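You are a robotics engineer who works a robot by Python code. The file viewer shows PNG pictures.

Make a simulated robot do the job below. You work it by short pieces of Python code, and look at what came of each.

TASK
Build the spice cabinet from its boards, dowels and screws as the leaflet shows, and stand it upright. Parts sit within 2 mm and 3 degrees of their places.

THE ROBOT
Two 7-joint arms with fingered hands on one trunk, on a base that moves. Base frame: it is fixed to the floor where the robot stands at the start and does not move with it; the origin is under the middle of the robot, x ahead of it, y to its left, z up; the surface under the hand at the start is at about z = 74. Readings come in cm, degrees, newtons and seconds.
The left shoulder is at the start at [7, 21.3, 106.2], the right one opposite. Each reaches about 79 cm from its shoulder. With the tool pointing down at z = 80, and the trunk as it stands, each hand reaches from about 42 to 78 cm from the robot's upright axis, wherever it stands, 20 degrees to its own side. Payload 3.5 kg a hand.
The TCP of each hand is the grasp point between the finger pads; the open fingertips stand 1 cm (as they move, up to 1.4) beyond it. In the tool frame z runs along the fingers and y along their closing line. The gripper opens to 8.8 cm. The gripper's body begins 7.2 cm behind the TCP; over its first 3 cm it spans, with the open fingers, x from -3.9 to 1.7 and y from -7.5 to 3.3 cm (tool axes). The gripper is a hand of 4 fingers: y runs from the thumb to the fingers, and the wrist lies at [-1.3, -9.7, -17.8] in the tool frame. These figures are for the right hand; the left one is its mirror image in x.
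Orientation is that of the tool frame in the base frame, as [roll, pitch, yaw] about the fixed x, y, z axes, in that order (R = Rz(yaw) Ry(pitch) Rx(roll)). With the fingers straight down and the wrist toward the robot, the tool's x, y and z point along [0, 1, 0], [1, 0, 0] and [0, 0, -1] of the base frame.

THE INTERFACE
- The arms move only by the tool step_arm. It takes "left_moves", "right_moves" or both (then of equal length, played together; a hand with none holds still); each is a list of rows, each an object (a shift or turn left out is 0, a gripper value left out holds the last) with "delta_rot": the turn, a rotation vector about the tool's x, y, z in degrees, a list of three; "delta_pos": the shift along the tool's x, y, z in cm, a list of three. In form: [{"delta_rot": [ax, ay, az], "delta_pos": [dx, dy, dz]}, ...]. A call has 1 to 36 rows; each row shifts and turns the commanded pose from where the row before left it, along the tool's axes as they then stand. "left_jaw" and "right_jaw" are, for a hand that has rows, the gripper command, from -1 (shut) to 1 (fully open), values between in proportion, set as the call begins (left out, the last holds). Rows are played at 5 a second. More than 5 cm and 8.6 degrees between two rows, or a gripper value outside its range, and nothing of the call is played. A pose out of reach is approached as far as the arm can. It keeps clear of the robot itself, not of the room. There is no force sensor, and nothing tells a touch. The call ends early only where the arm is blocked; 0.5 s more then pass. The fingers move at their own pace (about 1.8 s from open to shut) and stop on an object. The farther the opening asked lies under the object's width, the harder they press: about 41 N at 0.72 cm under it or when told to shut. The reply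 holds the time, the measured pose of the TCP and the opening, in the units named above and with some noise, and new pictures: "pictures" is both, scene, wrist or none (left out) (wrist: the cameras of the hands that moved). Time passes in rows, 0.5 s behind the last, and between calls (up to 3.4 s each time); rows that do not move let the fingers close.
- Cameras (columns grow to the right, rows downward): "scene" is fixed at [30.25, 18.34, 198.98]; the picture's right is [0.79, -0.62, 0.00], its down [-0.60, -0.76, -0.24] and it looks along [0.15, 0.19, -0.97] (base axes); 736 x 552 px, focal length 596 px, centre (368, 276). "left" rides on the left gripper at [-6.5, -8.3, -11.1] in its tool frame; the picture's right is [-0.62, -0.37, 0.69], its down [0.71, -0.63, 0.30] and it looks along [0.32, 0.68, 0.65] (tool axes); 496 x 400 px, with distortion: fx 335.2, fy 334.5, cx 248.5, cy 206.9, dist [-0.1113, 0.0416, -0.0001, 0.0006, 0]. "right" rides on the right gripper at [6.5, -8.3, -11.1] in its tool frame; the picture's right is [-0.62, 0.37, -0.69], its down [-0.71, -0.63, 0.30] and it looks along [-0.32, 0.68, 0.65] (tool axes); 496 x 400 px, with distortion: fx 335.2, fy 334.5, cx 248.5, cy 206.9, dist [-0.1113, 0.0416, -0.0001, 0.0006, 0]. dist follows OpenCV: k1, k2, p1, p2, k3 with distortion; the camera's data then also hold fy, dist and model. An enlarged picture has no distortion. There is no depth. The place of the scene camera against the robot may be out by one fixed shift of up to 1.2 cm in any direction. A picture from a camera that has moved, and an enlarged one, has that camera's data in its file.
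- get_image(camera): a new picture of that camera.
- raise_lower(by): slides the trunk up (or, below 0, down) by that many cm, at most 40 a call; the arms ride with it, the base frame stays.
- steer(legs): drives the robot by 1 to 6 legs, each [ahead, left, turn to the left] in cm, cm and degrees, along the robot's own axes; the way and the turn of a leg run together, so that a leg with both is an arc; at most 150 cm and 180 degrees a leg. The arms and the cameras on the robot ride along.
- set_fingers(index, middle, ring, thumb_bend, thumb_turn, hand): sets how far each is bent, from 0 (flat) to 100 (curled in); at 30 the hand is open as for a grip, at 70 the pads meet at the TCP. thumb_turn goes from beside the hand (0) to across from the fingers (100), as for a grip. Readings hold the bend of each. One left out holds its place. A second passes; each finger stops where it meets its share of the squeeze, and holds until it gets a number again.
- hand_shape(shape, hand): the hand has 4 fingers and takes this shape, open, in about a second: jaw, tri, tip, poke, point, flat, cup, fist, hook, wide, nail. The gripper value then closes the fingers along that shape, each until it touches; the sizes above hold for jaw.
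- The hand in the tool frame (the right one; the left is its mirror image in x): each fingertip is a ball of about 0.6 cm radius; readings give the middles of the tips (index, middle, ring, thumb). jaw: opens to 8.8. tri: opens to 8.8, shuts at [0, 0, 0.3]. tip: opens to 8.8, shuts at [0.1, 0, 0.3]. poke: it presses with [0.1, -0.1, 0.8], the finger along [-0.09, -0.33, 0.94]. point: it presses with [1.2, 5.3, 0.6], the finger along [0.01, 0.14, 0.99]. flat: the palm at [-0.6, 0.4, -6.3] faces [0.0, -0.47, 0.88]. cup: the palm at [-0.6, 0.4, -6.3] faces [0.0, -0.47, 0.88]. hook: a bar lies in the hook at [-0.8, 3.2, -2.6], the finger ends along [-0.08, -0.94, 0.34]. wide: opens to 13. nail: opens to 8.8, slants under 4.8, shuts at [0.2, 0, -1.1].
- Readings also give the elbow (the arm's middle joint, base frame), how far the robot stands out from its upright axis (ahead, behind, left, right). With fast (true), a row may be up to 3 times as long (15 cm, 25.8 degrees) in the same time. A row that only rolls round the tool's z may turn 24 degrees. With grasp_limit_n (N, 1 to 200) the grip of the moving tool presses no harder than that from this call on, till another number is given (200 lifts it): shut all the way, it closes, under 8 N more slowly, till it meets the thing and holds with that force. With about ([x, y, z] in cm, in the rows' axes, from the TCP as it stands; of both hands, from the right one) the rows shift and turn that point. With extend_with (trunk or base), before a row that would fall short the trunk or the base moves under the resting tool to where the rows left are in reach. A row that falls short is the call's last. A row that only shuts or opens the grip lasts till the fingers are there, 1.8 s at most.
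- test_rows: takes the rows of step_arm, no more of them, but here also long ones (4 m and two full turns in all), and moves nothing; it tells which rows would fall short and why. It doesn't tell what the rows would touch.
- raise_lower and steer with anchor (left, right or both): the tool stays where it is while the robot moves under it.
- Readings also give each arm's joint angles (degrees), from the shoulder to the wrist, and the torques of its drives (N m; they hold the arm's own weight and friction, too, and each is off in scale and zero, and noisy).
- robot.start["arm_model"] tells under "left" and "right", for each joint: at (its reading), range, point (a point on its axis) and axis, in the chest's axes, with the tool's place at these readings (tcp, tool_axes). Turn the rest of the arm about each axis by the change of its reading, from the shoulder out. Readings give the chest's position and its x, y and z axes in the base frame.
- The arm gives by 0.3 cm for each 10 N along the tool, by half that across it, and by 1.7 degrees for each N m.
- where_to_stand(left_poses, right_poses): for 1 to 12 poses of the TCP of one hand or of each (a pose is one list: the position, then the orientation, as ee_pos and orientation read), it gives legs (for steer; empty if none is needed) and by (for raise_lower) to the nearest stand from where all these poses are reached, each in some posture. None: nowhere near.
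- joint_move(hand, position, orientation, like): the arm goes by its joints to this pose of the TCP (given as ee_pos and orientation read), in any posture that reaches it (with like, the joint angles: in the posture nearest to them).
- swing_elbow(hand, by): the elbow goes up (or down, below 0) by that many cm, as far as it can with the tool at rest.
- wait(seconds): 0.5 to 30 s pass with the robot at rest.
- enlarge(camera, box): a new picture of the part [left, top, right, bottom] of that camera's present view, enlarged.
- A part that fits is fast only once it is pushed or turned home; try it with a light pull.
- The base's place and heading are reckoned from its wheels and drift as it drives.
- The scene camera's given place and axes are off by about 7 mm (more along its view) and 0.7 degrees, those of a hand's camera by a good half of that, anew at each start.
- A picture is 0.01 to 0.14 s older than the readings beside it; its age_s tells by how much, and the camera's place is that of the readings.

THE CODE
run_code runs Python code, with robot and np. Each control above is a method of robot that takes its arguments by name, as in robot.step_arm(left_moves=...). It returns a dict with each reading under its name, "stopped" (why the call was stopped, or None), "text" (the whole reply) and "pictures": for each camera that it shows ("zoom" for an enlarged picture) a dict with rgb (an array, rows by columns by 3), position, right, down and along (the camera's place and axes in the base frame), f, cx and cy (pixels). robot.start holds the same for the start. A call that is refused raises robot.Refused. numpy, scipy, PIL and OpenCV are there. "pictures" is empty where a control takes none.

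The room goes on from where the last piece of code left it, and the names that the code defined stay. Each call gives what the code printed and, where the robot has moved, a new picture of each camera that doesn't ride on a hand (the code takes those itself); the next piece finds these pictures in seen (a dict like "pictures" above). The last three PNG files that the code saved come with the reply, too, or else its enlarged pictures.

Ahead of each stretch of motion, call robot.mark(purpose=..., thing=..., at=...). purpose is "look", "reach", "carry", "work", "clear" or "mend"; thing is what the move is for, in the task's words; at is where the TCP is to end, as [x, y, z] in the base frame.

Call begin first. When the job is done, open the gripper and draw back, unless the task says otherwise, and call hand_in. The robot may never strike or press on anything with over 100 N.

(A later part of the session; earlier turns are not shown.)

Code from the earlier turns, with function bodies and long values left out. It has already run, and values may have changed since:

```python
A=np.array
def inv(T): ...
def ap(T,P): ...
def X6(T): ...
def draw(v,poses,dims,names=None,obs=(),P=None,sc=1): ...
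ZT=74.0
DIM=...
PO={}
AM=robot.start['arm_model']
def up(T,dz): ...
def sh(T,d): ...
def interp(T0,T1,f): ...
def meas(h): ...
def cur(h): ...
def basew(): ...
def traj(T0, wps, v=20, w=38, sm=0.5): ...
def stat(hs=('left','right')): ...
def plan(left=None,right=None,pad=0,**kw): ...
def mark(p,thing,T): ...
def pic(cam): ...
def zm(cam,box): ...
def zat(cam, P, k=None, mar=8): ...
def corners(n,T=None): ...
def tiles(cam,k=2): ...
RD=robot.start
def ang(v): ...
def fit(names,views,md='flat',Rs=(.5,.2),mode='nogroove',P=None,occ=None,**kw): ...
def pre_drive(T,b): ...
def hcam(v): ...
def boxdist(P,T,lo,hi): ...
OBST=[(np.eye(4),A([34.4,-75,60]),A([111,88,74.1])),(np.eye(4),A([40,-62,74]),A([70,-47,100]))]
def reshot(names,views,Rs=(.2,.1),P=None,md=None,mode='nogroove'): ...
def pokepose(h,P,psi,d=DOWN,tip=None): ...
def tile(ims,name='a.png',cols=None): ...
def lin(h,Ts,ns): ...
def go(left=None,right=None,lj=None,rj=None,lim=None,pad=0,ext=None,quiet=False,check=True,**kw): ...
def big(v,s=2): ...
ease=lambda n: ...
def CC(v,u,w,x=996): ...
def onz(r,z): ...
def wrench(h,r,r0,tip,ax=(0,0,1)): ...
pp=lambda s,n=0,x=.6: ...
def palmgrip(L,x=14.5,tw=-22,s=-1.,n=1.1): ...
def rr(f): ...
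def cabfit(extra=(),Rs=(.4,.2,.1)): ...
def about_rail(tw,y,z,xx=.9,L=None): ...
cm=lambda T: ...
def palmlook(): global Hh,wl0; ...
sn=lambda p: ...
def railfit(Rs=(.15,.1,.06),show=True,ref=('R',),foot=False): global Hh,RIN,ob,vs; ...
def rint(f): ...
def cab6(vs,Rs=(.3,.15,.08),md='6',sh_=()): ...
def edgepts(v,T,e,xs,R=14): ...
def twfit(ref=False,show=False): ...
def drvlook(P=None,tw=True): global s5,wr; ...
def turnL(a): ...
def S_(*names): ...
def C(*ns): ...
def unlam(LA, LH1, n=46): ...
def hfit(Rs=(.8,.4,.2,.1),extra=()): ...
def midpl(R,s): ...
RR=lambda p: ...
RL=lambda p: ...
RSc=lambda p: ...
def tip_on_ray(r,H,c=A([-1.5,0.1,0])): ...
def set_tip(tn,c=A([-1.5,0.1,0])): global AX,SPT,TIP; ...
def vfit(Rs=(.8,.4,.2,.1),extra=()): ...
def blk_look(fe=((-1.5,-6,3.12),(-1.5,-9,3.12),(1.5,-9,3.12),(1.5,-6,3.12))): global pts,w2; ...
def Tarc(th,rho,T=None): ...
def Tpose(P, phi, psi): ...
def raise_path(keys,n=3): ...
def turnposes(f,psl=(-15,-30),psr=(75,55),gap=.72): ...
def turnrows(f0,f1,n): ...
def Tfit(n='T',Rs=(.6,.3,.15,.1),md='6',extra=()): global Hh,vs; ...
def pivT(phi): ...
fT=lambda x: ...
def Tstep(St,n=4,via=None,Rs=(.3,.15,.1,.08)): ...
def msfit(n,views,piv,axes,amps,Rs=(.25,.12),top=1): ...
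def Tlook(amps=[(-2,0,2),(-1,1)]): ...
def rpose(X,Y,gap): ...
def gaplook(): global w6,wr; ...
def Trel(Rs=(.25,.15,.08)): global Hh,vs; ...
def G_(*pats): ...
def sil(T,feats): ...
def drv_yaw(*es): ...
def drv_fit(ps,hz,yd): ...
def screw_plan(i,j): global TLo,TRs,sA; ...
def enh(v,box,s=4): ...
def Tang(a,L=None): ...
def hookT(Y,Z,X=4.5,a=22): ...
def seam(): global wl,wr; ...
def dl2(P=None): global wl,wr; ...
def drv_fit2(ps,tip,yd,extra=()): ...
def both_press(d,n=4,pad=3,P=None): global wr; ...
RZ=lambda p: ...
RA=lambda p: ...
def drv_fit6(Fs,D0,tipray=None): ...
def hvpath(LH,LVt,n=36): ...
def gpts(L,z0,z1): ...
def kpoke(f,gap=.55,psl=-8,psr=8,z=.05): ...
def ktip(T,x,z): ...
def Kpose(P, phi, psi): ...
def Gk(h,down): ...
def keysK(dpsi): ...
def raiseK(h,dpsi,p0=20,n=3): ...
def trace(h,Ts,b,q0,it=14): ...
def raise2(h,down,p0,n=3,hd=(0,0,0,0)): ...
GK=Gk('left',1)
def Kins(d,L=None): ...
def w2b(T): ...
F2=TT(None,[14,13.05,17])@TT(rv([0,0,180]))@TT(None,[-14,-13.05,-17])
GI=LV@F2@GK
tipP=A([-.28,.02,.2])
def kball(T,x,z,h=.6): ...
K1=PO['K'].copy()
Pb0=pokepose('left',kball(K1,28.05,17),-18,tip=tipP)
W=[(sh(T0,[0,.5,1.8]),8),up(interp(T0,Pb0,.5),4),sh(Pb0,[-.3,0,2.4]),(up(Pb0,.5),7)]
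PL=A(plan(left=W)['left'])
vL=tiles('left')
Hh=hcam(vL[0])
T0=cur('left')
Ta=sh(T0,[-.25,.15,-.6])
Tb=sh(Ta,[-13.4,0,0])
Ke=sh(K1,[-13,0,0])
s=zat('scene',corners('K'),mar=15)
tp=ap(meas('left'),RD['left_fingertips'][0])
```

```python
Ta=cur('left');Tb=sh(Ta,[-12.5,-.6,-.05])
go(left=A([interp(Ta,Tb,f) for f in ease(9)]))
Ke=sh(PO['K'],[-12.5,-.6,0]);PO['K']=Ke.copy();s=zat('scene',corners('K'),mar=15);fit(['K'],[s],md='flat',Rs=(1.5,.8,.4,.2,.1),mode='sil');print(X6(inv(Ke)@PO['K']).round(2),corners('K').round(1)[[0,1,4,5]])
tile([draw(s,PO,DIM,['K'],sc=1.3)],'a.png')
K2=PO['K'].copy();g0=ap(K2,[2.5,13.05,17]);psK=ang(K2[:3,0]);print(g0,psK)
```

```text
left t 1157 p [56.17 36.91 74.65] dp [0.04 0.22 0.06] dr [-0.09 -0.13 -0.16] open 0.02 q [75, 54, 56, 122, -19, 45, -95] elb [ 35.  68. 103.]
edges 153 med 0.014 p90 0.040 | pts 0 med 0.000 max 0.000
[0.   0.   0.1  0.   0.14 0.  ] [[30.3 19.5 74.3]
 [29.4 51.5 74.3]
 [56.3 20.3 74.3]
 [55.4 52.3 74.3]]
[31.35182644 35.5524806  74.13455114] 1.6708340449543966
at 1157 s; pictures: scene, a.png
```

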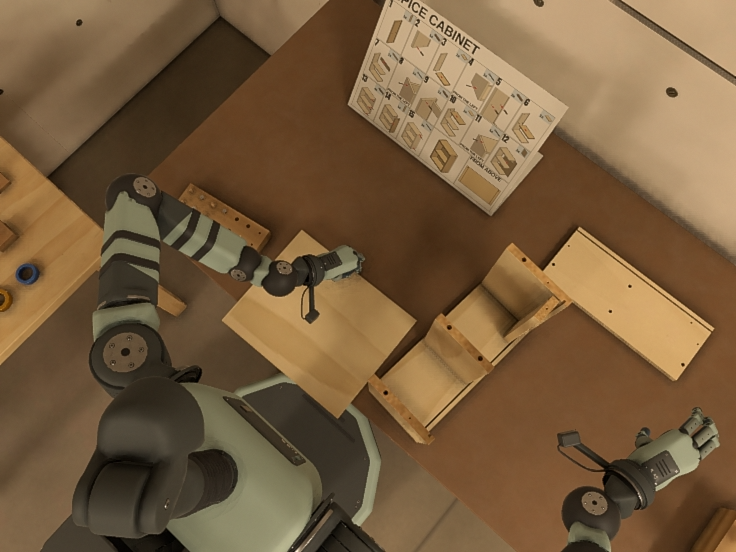

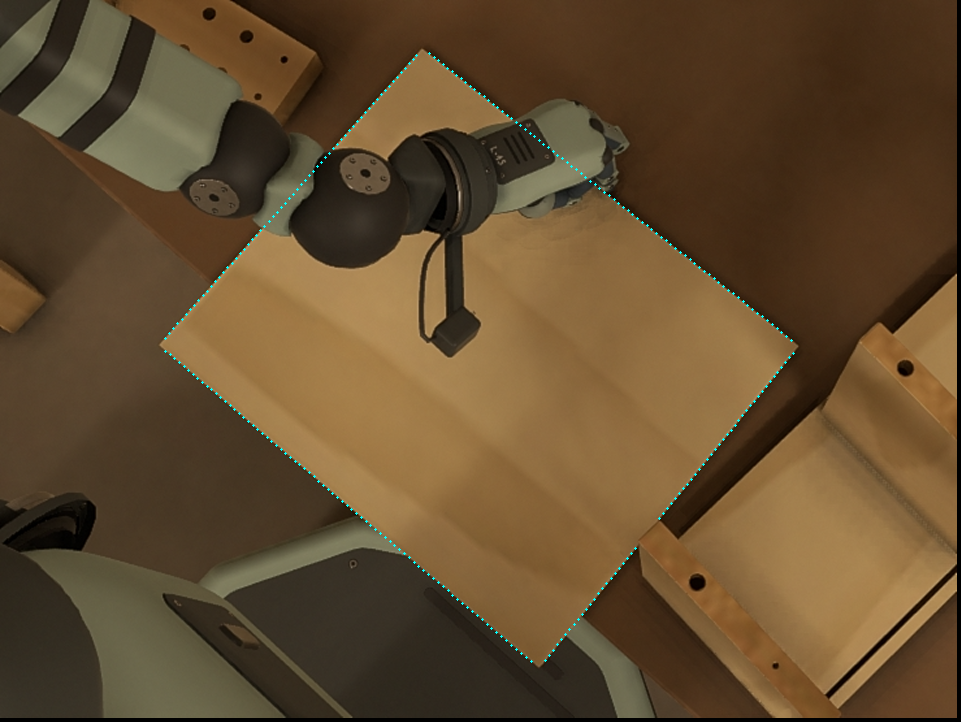

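```python
S_('Gk','Kpose','raise2','trace','go','plan','drive','drivecheck','pathcheck','lift','relocate','pre_drive')
```

```text
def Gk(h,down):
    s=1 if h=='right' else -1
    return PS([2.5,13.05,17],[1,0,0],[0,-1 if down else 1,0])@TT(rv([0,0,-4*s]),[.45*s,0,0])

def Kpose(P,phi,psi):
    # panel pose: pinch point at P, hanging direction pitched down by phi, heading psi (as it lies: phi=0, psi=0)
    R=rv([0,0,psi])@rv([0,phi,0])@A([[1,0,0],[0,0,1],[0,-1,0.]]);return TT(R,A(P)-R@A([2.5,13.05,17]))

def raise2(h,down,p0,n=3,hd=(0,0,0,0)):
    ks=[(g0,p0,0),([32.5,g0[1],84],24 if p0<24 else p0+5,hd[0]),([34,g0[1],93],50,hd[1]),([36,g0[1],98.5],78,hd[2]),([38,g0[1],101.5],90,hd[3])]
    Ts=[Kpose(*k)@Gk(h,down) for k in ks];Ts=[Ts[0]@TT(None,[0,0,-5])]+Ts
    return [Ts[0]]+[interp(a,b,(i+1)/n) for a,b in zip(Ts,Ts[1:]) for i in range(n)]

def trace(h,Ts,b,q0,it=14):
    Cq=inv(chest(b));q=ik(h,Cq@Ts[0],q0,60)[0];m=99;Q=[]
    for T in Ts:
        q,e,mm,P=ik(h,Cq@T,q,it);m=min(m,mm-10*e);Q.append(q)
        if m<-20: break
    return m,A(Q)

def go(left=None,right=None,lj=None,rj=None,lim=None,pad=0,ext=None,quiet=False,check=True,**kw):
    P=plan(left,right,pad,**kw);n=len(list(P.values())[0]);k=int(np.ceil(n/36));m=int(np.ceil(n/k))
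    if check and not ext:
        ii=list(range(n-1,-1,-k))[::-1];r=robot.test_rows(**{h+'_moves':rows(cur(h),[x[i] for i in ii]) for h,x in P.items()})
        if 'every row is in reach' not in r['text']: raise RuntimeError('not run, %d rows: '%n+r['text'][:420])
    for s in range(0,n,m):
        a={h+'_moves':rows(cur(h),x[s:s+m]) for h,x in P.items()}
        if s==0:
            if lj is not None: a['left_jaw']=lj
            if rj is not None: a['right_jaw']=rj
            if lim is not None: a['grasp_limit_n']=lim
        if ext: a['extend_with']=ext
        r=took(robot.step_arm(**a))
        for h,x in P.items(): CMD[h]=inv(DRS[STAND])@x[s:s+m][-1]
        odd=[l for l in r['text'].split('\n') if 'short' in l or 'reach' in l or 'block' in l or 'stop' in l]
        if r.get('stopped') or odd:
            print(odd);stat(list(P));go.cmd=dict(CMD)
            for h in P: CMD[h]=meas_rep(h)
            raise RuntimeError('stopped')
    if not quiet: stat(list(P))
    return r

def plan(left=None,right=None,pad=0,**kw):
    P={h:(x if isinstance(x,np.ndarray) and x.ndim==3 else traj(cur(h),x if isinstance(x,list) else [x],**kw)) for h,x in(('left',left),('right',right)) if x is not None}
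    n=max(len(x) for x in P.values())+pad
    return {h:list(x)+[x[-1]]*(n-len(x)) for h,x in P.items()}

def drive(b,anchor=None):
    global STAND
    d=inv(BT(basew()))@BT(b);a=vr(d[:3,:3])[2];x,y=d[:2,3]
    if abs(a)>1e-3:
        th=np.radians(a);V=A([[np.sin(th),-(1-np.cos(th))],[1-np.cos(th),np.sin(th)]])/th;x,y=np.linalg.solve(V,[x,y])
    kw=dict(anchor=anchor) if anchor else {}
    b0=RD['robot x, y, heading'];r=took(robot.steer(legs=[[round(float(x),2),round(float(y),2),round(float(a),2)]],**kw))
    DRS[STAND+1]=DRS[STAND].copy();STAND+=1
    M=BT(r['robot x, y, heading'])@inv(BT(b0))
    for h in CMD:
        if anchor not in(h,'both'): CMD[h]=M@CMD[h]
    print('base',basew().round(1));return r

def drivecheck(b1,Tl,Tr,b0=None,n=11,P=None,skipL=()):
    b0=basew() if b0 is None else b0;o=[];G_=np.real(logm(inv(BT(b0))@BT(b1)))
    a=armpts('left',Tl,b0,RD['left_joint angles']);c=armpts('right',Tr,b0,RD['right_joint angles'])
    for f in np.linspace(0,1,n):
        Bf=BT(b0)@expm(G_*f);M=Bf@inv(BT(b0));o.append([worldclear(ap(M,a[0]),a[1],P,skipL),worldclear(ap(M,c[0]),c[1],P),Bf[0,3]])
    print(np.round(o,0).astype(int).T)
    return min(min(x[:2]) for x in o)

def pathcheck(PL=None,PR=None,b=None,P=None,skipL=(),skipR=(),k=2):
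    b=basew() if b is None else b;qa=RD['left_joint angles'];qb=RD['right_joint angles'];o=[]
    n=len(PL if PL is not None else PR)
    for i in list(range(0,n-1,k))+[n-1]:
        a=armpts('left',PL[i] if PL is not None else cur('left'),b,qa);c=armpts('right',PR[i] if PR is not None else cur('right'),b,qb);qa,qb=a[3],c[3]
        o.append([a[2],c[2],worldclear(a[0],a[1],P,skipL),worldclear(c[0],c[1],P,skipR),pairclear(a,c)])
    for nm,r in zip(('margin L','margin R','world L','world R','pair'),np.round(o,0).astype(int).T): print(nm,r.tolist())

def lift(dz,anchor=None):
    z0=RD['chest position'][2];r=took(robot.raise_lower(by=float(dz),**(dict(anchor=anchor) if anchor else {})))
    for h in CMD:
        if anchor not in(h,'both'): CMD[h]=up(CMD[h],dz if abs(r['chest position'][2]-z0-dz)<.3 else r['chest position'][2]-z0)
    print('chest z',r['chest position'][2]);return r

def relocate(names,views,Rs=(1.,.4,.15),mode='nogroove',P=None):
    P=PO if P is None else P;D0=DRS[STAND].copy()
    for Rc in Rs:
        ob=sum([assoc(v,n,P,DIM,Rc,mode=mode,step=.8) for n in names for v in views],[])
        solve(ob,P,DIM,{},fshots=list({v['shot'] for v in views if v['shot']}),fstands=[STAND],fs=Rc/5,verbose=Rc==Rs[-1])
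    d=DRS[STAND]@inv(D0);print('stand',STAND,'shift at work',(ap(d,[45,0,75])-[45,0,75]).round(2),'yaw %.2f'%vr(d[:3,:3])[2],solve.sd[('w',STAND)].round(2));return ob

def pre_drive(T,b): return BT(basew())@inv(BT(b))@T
at 1157 s; pictures: none, as the robot has not moved
```

```python
S_('cur','meas','stat','grip','jaw','took','mark','lin','sync','sync2','moveM','rel_to','test','reach','basew','BT','pic','zm','zat','draw','hcam','look2','big','crop','tiles')
```

```text
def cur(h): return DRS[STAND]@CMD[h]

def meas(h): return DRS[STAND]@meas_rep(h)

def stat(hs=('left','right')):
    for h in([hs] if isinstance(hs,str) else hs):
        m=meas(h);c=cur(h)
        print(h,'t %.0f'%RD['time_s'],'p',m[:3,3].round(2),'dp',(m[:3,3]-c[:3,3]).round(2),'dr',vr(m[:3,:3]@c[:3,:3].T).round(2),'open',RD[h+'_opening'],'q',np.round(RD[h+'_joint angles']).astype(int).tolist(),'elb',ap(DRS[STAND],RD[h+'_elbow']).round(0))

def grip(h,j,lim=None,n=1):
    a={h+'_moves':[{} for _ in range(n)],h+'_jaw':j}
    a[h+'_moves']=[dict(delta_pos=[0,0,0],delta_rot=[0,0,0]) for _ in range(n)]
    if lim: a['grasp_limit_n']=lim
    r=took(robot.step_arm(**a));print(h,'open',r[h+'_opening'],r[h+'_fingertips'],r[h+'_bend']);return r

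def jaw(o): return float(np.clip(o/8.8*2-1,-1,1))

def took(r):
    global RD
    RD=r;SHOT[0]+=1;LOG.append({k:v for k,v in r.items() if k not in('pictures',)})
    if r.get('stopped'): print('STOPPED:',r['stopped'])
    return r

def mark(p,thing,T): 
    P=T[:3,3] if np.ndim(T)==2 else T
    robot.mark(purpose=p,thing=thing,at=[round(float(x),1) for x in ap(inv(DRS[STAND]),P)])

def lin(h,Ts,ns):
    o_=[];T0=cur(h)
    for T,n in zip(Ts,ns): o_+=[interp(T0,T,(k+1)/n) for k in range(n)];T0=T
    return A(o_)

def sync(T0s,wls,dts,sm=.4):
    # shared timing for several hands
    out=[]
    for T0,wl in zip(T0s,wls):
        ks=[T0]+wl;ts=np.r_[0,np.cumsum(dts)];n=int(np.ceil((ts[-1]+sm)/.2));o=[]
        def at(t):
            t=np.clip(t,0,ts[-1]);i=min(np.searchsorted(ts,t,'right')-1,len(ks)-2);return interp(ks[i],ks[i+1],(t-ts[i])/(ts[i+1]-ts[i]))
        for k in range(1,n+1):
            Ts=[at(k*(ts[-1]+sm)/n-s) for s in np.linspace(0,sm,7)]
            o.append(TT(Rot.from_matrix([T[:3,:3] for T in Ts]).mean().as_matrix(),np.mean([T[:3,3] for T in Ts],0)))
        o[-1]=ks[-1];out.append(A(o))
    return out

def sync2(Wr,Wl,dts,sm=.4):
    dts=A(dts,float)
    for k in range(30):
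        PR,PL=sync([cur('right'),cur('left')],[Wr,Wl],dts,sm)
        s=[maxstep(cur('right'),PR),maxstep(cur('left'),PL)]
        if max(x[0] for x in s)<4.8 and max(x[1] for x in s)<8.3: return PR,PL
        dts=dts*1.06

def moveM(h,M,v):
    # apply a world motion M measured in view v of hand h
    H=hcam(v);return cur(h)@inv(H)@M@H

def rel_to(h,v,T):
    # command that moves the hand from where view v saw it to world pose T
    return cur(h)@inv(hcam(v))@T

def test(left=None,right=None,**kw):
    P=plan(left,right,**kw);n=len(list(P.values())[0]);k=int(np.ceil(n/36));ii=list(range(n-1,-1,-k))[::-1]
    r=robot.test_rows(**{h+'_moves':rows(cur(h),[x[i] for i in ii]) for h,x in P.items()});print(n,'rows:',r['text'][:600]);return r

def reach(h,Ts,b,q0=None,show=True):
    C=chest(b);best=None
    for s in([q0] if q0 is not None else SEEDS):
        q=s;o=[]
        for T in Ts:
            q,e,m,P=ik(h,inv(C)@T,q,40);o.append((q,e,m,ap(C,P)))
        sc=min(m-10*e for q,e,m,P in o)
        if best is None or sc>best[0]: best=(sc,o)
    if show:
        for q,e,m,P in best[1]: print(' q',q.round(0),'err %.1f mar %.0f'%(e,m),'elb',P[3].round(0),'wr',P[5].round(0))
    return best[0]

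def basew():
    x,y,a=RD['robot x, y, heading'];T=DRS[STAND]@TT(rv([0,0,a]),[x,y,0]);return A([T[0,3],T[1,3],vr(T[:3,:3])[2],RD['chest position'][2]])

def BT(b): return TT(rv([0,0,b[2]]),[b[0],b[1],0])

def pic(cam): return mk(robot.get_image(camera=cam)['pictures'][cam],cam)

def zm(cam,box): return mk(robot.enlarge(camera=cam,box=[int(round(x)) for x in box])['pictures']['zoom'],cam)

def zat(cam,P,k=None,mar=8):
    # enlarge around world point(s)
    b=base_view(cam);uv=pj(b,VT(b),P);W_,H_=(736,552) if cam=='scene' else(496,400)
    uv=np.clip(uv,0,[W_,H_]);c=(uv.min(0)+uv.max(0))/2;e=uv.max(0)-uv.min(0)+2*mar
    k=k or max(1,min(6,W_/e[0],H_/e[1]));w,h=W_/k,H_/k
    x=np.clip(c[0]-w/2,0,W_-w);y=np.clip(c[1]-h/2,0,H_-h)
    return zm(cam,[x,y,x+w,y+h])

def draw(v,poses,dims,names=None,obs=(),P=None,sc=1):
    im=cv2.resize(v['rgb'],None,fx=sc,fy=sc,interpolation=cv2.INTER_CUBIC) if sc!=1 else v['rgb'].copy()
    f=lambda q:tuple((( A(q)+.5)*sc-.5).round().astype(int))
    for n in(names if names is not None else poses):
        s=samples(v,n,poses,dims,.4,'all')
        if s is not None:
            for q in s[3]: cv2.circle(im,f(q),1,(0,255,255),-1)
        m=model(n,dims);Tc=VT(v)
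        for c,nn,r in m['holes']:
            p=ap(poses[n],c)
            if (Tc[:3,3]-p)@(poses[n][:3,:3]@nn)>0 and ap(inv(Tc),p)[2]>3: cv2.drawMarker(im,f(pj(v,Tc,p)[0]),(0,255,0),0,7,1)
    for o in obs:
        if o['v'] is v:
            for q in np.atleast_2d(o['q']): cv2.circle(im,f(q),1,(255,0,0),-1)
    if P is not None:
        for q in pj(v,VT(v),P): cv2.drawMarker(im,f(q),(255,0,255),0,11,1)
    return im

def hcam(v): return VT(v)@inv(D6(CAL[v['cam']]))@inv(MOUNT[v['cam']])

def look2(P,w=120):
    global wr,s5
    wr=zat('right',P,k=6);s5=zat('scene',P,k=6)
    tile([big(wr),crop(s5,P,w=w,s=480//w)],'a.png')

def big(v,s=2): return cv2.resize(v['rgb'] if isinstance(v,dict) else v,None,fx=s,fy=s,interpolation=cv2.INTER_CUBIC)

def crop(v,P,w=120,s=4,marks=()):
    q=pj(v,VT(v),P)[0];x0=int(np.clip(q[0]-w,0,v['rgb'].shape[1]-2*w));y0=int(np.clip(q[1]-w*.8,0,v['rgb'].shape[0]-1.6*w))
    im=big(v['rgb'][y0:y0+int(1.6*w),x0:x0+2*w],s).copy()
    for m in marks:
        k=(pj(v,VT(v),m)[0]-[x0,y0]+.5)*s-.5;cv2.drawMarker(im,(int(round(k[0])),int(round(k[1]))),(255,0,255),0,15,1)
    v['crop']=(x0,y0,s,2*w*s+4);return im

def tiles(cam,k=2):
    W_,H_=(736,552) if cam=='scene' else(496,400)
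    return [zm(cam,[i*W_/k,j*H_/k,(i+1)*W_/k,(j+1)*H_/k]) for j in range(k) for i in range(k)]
at 1157 s; pictures: none, as the robot has not moved
```

```python
s0=pic('scene');tile([big(draw(s0,PO,DIM,names=['L','B','S','Ra','T','K','R']),2)],'a.png')
stat();print(basew(),RD['left_fingertips'],RD['left_bend'])
print(PO['K'].round(3));print(GK.round(3));print(F2.round(3));print(GI.round(3))
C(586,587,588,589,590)
```

```text
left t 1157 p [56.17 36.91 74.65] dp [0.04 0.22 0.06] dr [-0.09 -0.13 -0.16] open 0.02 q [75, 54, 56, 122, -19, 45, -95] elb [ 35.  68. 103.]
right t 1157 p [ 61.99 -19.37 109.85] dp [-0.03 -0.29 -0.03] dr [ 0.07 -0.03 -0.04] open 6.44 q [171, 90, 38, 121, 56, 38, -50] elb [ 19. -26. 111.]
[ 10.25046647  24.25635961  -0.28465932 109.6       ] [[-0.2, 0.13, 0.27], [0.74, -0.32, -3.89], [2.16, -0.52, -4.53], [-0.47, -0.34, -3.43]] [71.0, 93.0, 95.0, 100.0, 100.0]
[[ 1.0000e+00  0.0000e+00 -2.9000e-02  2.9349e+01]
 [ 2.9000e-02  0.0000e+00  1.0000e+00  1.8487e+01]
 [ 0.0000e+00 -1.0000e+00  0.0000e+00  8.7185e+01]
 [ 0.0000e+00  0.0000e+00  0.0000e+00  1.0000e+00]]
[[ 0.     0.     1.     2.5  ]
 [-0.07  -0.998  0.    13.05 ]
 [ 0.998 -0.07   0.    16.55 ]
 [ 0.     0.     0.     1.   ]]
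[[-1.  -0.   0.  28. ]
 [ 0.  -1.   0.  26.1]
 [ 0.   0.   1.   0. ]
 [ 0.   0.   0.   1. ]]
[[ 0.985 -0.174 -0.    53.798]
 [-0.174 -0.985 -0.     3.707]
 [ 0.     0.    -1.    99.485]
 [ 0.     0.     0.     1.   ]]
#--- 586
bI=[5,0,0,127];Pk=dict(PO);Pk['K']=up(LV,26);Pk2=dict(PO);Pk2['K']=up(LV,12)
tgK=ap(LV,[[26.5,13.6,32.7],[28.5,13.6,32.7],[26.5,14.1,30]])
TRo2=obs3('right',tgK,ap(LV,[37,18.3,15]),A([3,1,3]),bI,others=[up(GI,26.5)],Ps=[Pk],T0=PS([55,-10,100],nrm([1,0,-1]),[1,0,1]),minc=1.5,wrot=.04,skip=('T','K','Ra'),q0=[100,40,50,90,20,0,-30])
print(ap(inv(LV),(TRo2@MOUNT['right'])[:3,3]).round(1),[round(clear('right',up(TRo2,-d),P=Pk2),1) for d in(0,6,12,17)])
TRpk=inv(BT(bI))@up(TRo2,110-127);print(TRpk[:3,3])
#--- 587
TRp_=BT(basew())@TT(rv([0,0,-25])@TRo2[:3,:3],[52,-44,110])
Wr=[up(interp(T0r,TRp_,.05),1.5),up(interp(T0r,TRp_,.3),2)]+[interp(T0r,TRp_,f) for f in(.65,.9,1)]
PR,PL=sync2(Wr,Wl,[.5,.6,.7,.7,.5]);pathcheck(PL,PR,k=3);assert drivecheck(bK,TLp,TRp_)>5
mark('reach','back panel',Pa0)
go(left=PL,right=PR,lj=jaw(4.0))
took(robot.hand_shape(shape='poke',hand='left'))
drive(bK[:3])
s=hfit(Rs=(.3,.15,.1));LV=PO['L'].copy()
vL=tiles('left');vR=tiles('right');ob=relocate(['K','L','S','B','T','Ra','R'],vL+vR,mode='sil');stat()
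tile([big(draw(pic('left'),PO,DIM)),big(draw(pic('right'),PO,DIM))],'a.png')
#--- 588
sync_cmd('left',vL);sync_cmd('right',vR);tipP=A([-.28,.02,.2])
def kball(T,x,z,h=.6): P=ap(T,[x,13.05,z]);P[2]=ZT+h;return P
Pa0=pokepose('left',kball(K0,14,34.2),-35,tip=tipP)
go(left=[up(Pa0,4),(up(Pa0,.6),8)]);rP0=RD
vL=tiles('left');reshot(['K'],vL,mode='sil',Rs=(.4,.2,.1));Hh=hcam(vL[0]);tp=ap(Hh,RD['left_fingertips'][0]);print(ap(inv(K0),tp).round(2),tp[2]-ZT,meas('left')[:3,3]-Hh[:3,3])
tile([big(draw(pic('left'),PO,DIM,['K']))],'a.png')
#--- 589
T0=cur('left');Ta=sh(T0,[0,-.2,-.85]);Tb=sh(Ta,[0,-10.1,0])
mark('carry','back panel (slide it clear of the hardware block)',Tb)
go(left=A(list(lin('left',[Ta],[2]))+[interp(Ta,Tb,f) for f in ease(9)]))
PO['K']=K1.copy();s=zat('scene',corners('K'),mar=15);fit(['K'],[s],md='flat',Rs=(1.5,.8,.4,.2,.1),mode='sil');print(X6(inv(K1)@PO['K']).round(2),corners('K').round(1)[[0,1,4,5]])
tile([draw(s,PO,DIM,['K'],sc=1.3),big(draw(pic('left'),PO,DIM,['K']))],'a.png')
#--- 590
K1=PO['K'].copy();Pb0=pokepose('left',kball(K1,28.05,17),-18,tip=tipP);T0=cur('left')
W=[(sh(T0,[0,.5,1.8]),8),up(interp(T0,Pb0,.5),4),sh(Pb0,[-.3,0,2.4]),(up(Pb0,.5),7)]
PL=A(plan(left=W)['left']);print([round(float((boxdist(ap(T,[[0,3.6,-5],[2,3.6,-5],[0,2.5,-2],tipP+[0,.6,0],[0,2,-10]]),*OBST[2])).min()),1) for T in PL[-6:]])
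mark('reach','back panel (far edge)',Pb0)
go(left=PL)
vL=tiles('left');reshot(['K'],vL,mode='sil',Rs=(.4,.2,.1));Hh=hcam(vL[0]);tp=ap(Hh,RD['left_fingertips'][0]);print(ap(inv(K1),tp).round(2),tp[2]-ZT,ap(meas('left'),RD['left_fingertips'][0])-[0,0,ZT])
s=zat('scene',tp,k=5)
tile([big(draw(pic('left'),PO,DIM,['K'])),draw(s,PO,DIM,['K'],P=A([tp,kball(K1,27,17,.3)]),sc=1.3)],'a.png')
at 1157 s; pictures: a.png
```

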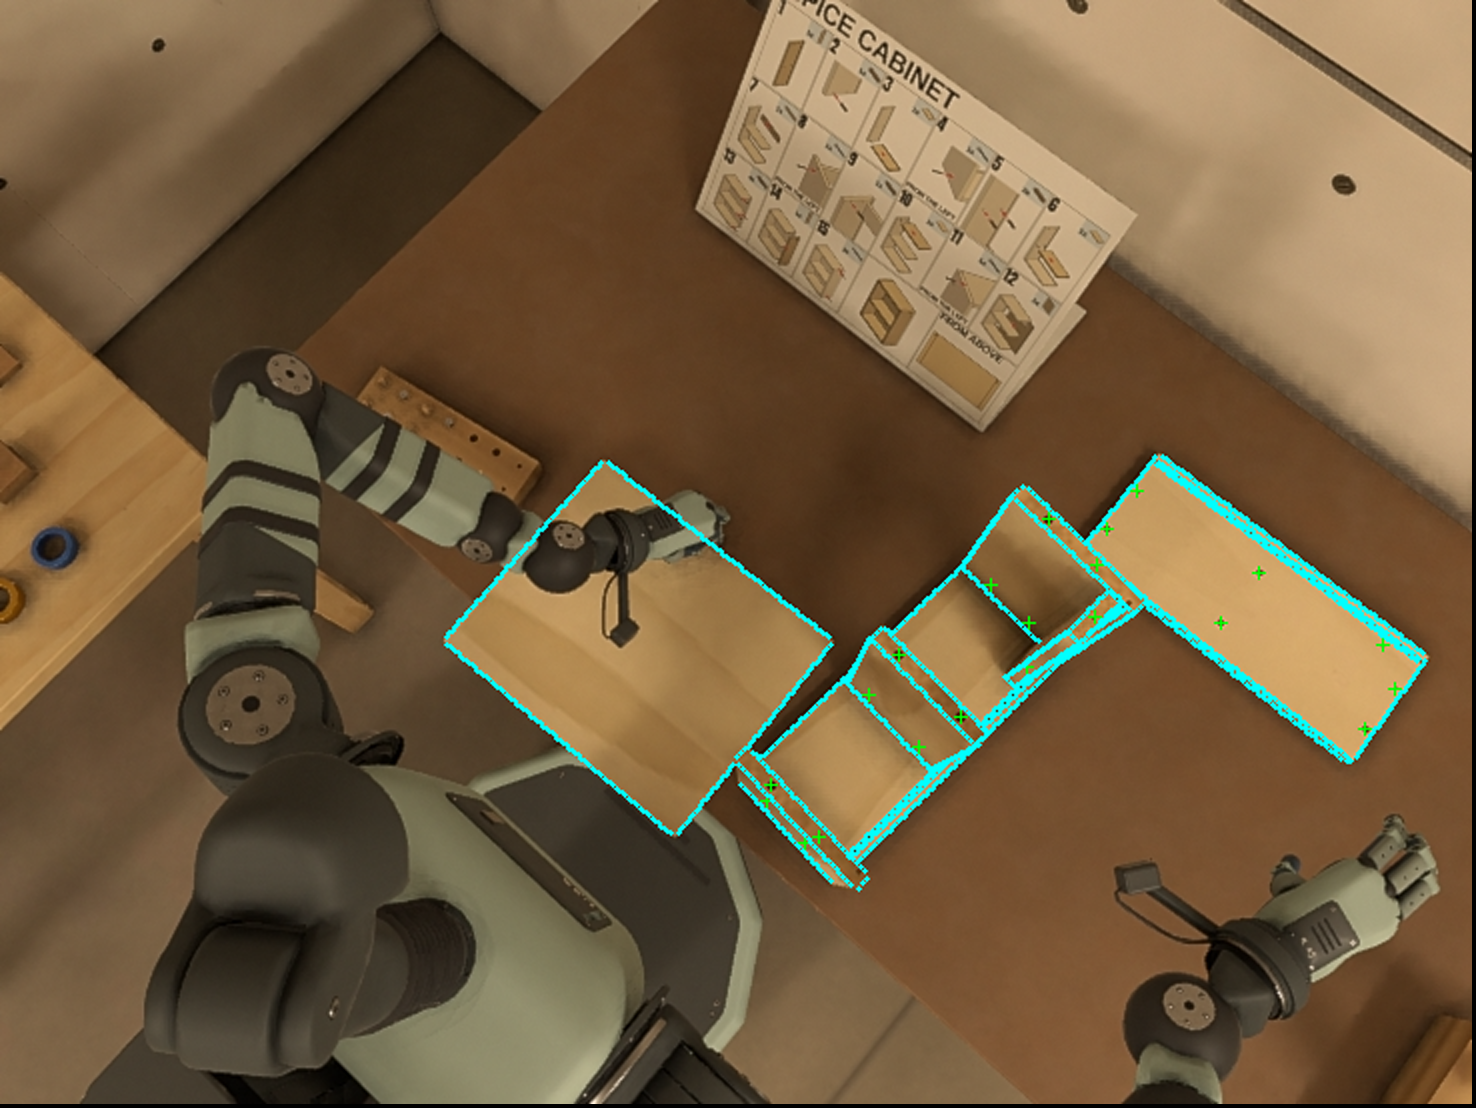

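```python
z1=zm('scene',[440,120,563,212]);z2=zm('scene',[345,65,468,157])
tile([big(z1,2)],'a.png');tile([big(z2,2)],'b.png')
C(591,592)
```

```text
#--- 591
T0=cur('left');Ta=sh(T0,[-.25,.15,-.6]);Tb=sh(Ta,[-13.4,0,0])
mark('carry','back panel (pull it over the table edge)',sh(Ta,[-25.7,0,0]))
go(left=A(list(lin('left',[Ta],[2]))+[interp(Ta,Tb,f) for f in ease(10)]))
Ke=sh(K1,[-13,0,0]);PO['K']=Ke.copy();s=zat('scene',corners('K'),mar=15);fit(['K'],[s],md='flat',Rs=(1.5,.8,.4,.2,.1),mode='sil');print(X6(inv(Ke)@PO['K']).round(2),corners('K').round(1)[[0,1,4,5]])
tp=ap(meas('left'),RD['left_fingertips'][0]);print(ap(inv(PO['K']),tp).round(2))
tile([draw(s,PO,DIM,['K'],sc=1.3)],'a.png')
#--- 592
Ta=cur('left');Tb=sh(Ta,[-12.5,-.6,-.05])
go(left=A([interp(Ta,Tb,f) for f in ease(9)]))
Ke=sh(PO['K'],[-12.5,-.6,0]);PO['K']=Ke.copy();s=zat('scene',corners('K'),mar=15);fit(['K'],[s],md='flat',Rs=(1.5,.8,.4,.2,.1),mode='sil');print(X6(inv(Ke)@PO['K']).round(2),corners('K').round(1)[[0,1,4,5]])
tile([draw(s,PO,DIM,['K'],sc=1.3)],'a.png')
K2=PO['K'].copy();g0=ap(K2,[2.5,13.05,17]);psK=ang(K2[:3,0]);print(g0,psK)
at 1157 s; pictures: a.png, b.png
```

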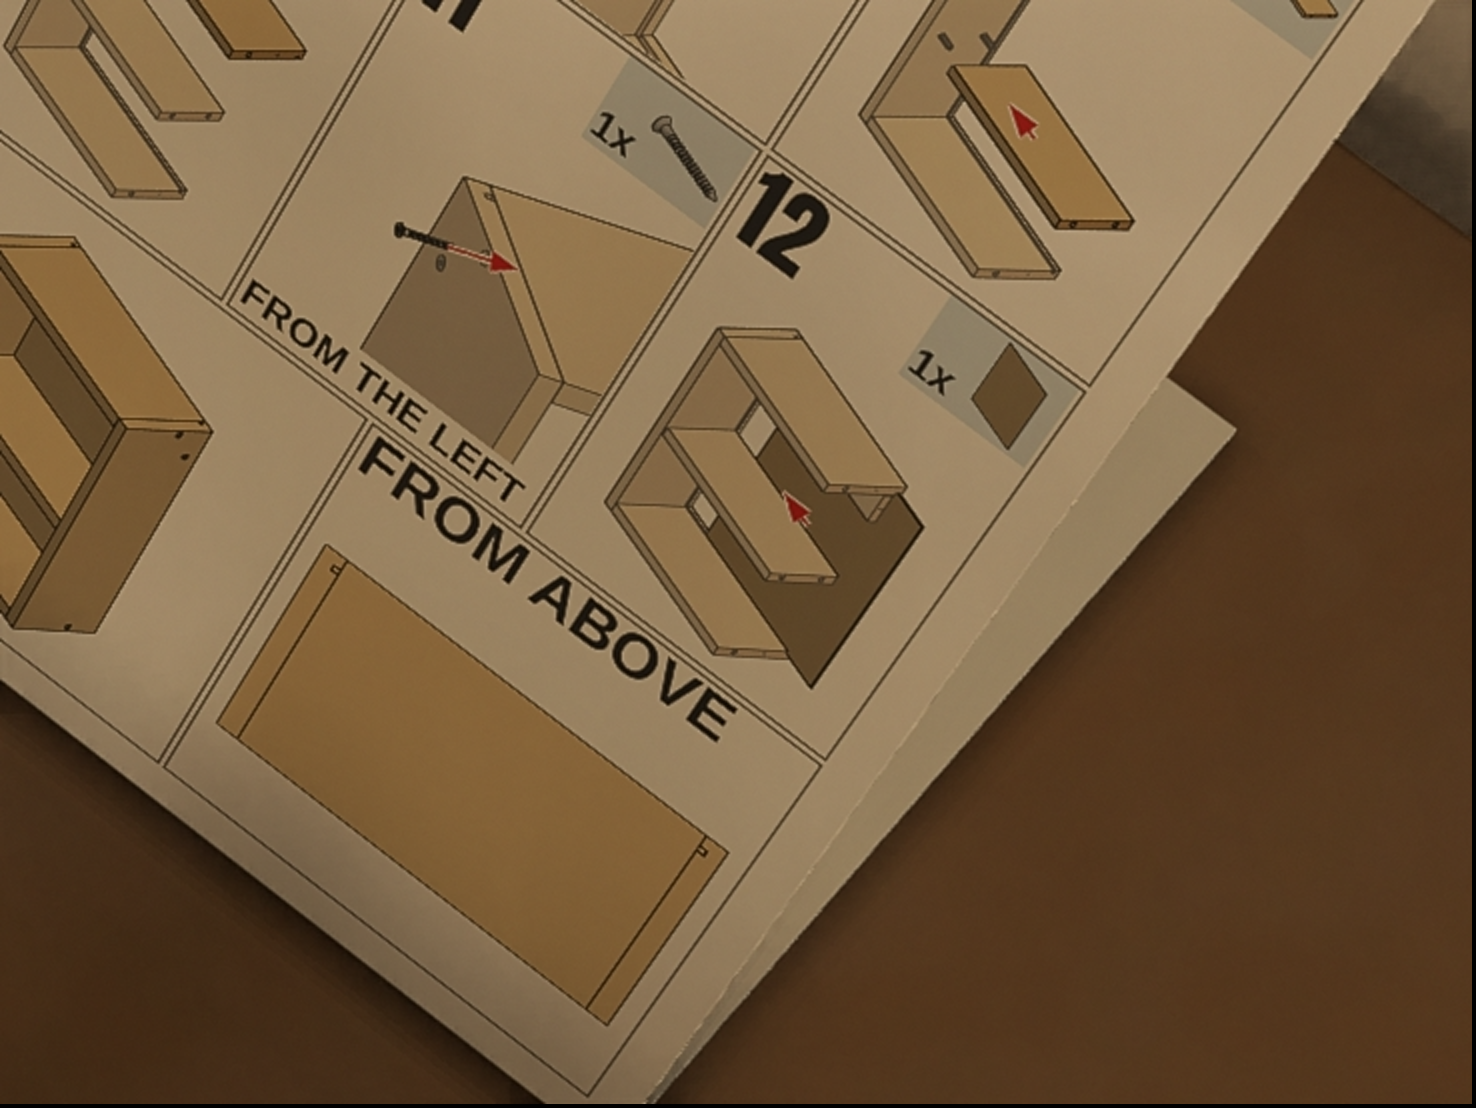

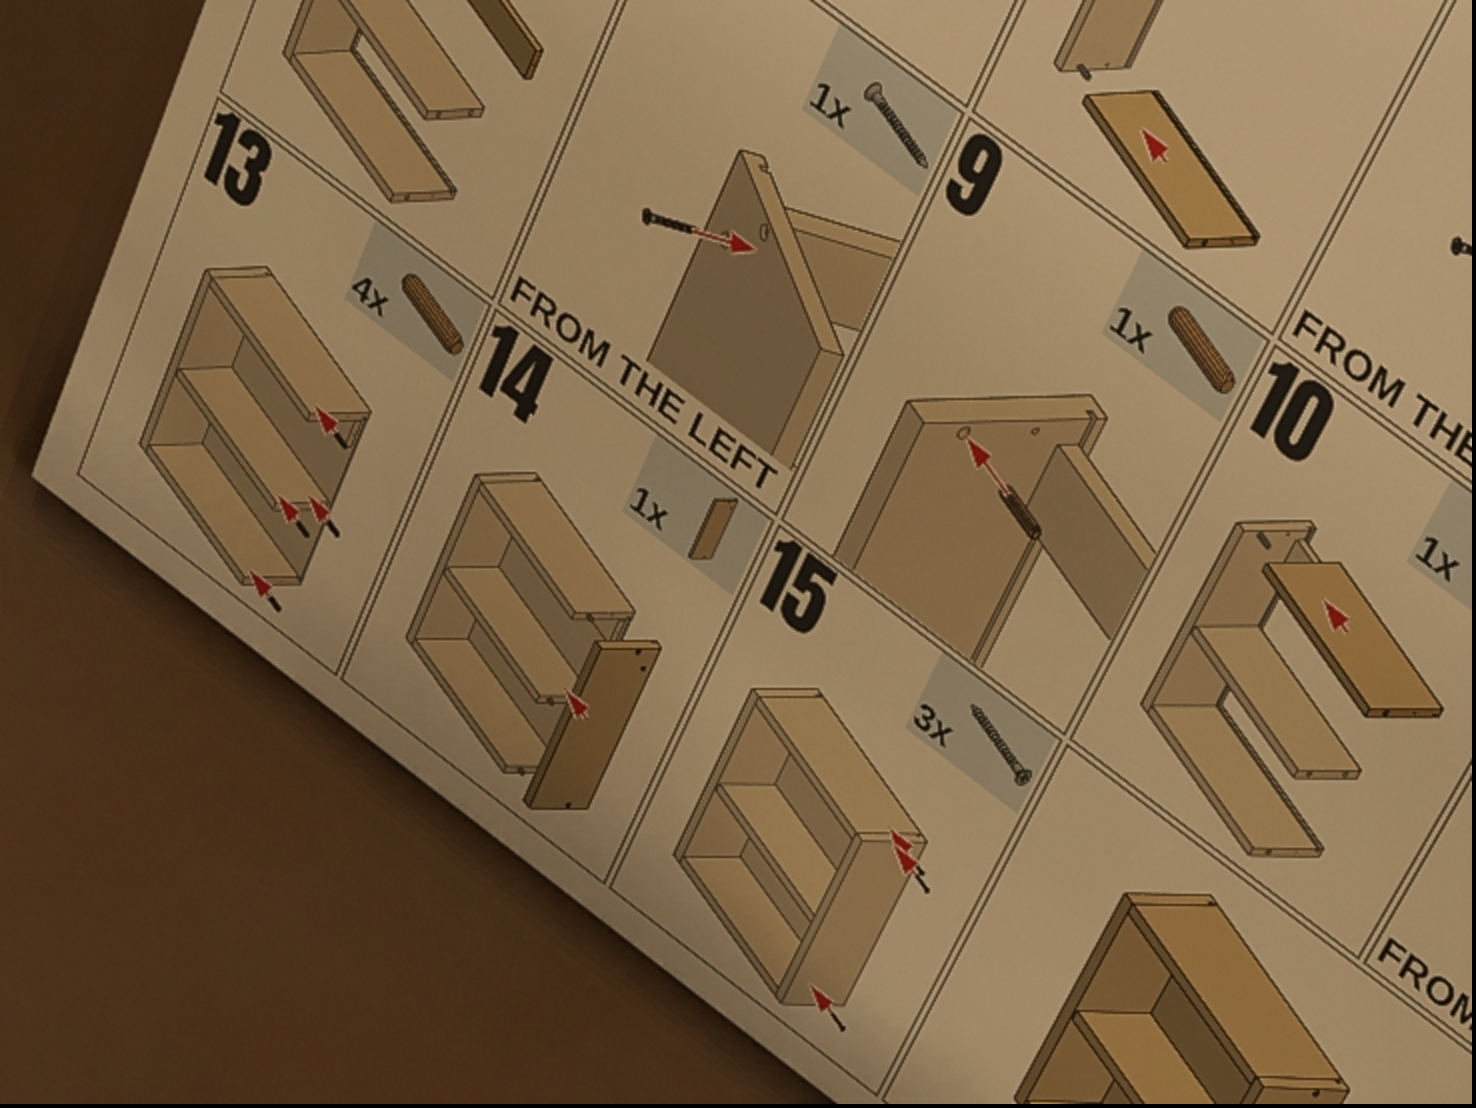

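```python
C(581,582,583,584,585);S_('armpts','worldclear','pairclear','clear','boardclear','chest','ik','traj','obs3')
```

```text
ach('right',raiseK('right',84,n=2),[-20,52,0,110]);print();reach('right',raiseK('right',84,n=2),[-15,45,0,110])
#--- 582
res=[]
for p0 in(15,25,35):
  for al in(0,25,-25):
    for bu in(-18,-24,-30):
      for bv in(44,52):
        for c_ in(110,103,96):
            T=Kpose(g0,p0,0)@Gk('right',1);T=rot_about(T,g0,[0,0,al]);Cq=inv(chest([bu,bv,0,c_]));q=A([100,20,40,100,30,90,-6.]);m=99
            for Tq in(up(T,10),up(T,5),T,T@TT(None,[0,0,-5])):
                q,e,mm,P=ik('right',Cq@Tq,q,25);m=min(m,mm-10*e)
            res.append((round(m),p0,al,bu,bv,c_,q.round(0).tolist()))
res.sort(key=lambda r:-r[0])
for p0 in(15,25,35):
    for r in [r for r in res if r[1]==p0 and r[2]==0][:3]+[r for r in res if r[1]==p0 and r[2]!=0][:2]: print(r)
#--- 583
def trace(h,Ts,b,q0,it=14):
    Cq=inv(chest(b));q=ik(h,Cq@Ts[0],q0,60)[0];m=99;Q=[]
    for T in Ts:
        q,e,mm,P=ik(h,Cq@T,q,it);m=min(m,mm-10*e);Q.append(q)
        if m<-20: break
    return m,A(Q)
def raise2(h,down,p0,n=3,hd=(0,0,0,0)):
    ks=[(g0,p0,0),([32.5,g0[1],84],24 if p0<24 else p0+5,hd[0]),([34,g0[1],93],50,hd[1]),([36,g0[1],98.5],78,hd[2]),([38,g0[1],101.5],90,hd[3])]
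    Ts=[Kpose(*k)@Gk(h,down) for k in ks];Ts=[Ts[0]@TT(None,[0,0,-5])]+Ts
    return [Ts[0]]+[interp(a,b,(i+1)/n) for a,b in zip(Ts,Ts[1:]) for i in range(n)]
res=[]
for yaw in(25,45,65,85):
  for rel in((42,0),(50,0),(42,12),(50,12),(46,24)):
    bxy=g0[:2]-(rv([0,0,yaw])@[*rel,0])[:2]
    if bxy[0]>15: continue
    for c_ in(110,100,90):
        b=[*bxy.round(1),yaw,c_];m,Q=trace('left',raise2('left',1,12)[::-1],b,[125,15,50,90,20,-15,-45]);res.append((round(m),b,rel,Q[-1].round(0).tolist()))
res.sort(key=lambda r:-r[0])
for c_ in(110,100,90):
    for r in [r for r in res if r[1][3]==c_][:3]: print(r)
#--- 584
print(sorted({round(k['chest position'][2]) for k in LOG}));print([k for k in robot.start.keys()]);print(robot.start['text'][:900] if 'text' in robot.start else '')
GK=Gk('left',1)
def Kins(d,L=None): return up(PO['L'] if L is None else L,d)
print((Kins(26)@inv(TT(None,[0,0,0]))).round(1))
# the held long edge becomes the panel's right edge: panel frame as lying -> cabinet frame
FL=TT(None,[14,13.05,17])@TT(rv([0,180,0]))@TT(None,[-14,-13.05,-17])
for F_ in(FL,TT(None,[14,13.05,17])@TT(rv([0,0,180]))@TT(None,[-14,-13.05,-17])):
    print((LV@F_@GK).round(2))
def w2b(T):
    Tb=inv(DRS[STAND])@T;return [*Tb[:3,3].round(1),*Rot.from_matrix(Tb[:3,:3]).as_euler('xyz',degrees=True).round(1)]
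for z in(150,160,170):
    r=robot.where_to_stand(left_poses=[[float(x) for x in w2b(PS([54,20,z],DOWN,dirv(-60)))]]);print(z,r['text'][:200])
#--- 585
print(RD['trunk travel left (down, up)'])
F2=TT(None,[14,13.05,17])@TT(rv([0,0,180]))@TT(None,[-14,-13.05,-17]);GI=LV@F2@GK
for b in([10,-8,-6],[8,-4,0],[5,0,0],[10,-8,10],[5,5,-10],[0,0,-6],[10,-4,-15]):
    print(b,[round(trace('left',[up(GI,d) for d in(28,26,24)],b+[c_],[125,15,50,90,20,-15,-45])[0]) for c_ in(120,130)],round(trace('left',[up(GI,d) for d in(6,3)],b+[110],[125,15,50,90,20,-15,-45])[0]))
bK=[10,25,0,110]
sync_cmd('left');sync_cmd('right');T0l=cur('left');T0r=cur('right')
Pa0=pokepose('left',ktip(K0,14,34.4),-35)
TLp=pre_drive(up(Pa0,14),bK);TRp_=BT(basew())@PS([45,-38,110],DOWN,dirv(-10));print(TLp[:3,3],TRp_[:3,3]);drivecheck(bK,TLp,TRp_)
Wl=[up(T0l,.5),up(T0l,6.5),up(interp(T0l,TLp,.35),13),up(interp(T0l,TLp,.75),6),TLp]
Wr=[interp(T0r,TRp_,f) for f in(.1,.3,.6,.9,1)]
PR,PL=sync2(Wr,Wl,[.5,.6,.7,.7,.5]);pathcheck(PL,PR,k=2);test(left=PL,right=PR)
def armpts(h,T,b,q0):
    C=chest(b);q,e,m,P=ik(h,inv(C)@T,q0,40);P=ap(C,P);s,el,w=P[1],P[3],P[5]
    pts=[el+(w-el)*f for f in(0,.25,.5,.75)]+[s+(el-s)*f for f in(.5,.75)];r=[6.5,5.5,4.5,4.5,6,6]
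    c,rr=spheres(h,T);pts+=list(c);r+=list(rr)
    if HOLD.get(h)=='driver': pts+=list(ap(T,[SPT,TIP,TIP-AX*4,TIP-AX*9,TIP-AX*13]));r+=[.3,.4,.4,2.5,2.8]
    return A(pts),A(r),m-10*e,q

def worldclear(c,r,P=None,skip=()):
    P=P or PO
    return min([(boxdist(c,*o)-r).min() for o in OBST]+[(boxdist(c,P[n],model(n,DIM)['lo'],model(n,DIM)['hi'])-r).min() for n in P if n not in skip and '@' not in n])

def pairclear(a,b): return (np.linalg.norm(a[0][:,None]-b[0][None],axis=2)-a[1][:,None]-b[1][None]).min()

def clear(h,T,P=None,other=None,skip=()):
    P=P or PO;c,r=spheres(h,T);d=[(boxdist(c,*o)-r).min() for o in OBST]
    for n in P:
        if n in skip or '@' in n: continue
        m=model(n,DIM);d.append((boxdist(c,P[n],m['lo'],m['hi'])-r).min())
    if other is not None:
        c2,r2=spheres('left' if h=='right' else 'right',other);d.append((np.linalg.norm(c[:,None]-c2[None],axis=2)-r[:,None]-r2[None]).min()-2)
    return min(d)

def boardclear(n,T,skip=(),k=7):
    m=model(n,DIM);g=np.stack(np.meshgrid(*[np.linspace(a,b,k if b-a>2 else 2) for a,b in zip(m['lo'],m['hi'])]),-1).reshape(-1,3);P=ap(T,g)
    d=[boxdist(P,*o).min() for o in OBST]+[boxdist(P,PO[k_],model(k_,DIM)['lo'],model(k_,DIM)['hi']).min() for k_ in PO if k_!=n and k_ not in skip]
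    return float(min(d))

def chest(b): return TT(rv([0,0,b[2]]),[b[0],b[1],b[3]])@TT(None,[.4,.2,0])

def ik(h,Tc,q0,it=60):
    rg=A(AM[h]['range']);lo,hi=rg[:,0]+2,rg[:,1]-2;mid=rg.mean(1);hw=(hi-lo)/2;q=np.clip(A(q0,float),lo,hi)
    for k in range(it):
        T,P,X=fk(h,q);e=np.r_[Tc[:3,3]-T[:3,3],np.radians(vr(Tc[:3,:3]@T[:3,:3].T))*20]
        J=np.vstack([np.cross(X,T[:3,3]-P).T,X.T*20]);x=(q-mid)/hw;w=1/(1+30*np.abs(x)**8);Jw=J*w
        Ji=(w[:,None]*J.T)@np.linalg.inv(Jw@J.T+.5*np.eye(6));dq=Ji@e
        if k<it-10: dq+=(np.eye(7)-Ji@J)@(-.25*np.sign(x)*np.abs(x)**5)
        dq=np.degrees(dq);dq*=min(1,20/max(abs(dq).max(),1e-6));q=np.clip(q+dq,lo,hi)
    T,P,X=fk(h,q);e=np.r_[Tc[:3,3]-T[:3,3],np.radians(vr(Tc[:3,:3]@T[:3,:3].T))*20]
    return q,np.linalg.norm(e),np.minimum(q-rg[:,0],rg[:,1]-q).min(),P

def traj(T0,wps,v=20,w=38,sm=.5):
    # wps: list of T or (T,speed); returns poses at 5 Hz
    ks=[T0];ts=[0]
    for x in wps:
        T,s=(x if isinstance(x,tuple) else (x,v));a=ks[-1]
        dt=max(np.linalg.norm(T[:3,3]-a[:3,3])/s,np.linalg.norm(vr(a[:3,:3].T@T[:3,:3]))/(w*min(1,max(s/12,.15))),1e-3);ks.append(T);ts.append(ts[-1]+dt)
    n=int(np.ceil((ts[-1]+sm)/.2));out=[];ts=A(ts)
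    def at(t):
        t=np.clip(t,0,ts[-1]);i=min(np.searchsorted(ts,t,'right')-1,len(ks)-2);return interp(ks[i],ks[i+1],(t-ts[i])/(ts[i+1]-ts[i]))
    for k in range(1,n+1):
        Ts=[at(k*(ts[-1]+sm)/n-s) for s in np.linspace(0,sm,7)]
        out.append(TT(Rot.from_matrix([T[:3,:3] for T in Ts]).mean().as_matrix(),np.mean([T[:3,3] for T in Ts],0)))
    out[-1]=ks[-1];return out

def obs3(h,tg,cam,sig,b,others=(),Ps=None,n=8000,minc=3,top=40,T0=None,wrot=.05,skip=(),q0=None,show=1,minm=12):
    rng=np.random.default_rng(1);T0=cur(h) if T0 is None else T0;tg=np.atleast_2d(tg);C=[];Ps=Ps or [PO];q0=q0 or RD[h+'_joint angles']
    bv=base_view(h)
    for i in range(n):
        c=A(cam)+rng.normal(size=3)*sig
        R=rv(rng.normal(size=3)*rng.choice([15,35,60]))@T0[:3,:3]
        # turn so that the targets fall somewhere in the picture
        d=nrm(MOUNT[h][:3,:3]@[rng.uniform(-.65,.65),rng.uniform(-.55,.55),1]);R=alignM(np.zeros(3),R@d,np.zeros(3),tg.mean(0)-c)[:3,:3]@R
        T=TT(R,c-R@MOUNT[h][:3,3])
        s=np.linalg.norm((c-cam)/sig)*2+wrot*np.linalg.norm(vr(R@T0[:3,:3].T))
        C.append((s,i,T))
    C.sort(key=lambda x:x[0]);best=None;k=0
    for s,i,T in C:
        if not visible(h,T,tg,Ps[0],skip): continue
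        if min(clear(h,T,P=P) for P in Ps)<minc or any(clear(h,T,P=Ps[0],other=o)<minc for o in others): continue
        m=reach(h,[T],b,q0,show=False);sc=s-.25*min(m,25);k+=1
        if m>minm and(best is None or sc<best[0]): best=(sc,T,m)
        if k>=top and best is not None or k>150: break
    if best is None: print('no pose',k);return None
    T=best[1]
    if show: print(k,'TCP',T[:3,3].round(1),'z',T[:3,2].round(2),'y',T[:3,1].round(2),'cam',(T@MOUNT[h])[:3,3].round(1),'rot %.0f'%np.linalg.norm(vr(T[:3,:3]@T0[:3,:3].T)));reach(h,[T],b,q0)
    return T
at 1157 s; pictures: none, as the robot has not moved
```

```python
bG=[10.3,-8.6,65,109.6]
Gg=Kpose(g0,12,psK)@GK;Gpre=sh(Gg,[-6,0,0])
m,Q=trace('left',raise2('left',1,12)[::-1],bG,[125,15,50,90,20,-15,-45]);print(m);print(Q[::-1][::2].round(0))
print(AM['left']['range'])
T0l=cur('left');print(T0l.round(2))
for d in([-8,10,16],[-12,12,18],[-14,8,16],[-10,4,22]):
  for pit in(0,15,30):
    TLa=sh(Kpose(g0,12+pit,psK)@GK,d);TLp=pre_drive(TLa,bG)
    W=[up(T0l,5),up(interp(T0l,TLp,.5),4),TLp];PL=A(plan(left=W)['left'])
    m1,Q1=trace('left',PL,basew(),RD['left_joint angles'])
    P2=traj(TLa,[Gpre,Gg]);m2,Q2=trace('left',P2,bG,Q1[-1])
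    print(d,pit,TLp[:3,3].round(0),len(PL),round(m1),round(m2),Q1[-1].round(0),Q2[-1].round(0))
```

```text
27.73640435628742
[[  30.   28.   96.   58.  -56.  -58. -108.]
 [  31.   20.   96.   50.  -56.  -59. -107.]
 [  42.   27.   80.   64.  -56.  -41. -108.]
 [  63.   36.   63.   89.  -50.  -21. -111.]
 [  84.   43.   63.  108.  -23.   -4. -106.]
 [ 102.   39.   69.  110.    7.    0.  -87.]
 [ 116.   26.   72.  100.   30.  -11.  -73.]
 [ 120.   18.   72.   90.   37.  -21.  -70.]]
[[-66.0, 170.0], [-23.0, 147.0], [-147.0, 147.0], [2.0, 144.0], [-84.0, 84.0], [-115.0, 115.0], [-172.0, 172.0]]
[[ 0.34  0.9   0.28 56.13]
 [ 0.94 -0.29 -0.19 36.69]
 [-0.09  0.33 -0.94 74.59]
 [ 0.    0.    0.    1.  ]]
[-8, 10, 16] 0 [64. 35. 90.] 14 16 28 [ 53.  45.  87.  76. -55. -43. -95.] [  31.   17.   97.   48.  -55.  -57. -108.]
[-8, 10, 16] 15 [64. 35. 90.] 12 16 28 [ 78.  50.  57.  87. -51. -30. -94.] [  31.   17.   97.   48.  -55.  -57. -108.]
[-8, 10, 16] 30 [64. 35. 90.] 11 16 26 [ 96.  52.  46.  95. -35. -24. -95.] [  31.   17.   97.   48.  -55.  -57. -108.]
[-12, 12, 18] 0 [65. 39. 92.] 14 16 28 [ 53.  50.  90.  76. -55. -47. -90.] [  31.   17.   97.   48.  -55.  -57. -108.]
[-12, 12, 18] 15 [65. 39. 92.] 12 16 28 [ 80.  56.  58.  86. -51. -35. -90.] [  31.   17.   97.   48.  -55.  -57. -108.]
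[-12, 12, 18] 30 [65. 39. 92.] 11 16 27 [ 99.  58.  46.  94. -32. -31. -93.] [  31.   17.   97.   48.  -55.  -57. -108.]
[-14, 8, 16] 0 [60. 39. 90.] 14 15 28 [ 48.  56.  89.  85. -56. -46. -96.] [  31.   17.   97.   48.  -55.  -57. -108.]
[-14, 8, 16] 15 [60. 39. 90.] 12 15 27 [ 79.  61.  53.  95. -52. -34. -97.] [  31.   17.   97.   48.  -55.  -57. -108.]
[-14, 8, 16] 30 [60. 39. 90.] 11 15 26 [ 101.   63.   40.  104.  -32.  -28. -100.] [  31.   17.   97.   48.  -55.  -57. -108.]
[-10, 4, 22] 0 [58. 34. 96.] 14 14 28 [  67.   59.   70.  104.  -54.  -31. -104.] [  31.   17.   97.   48.  -55.  -57. -108.]
[-10, 4, 22] 15 [58. 34. 96.] 12 13 27 [  96.   61.   44.  112.  -46.  -22. -102.] [  31.   17.   97.   48.  -55.  -57. -108.]
[-10, 4, 22] 30 [58. 34. 96.] 11 13 26 [ 109.   65.   45.  117.  -22.  -17. -100.] [  31.   17.   97.   48.  -55.  -57. -108.]
at 1157 s; pictures: none, as the robot has not moved
```

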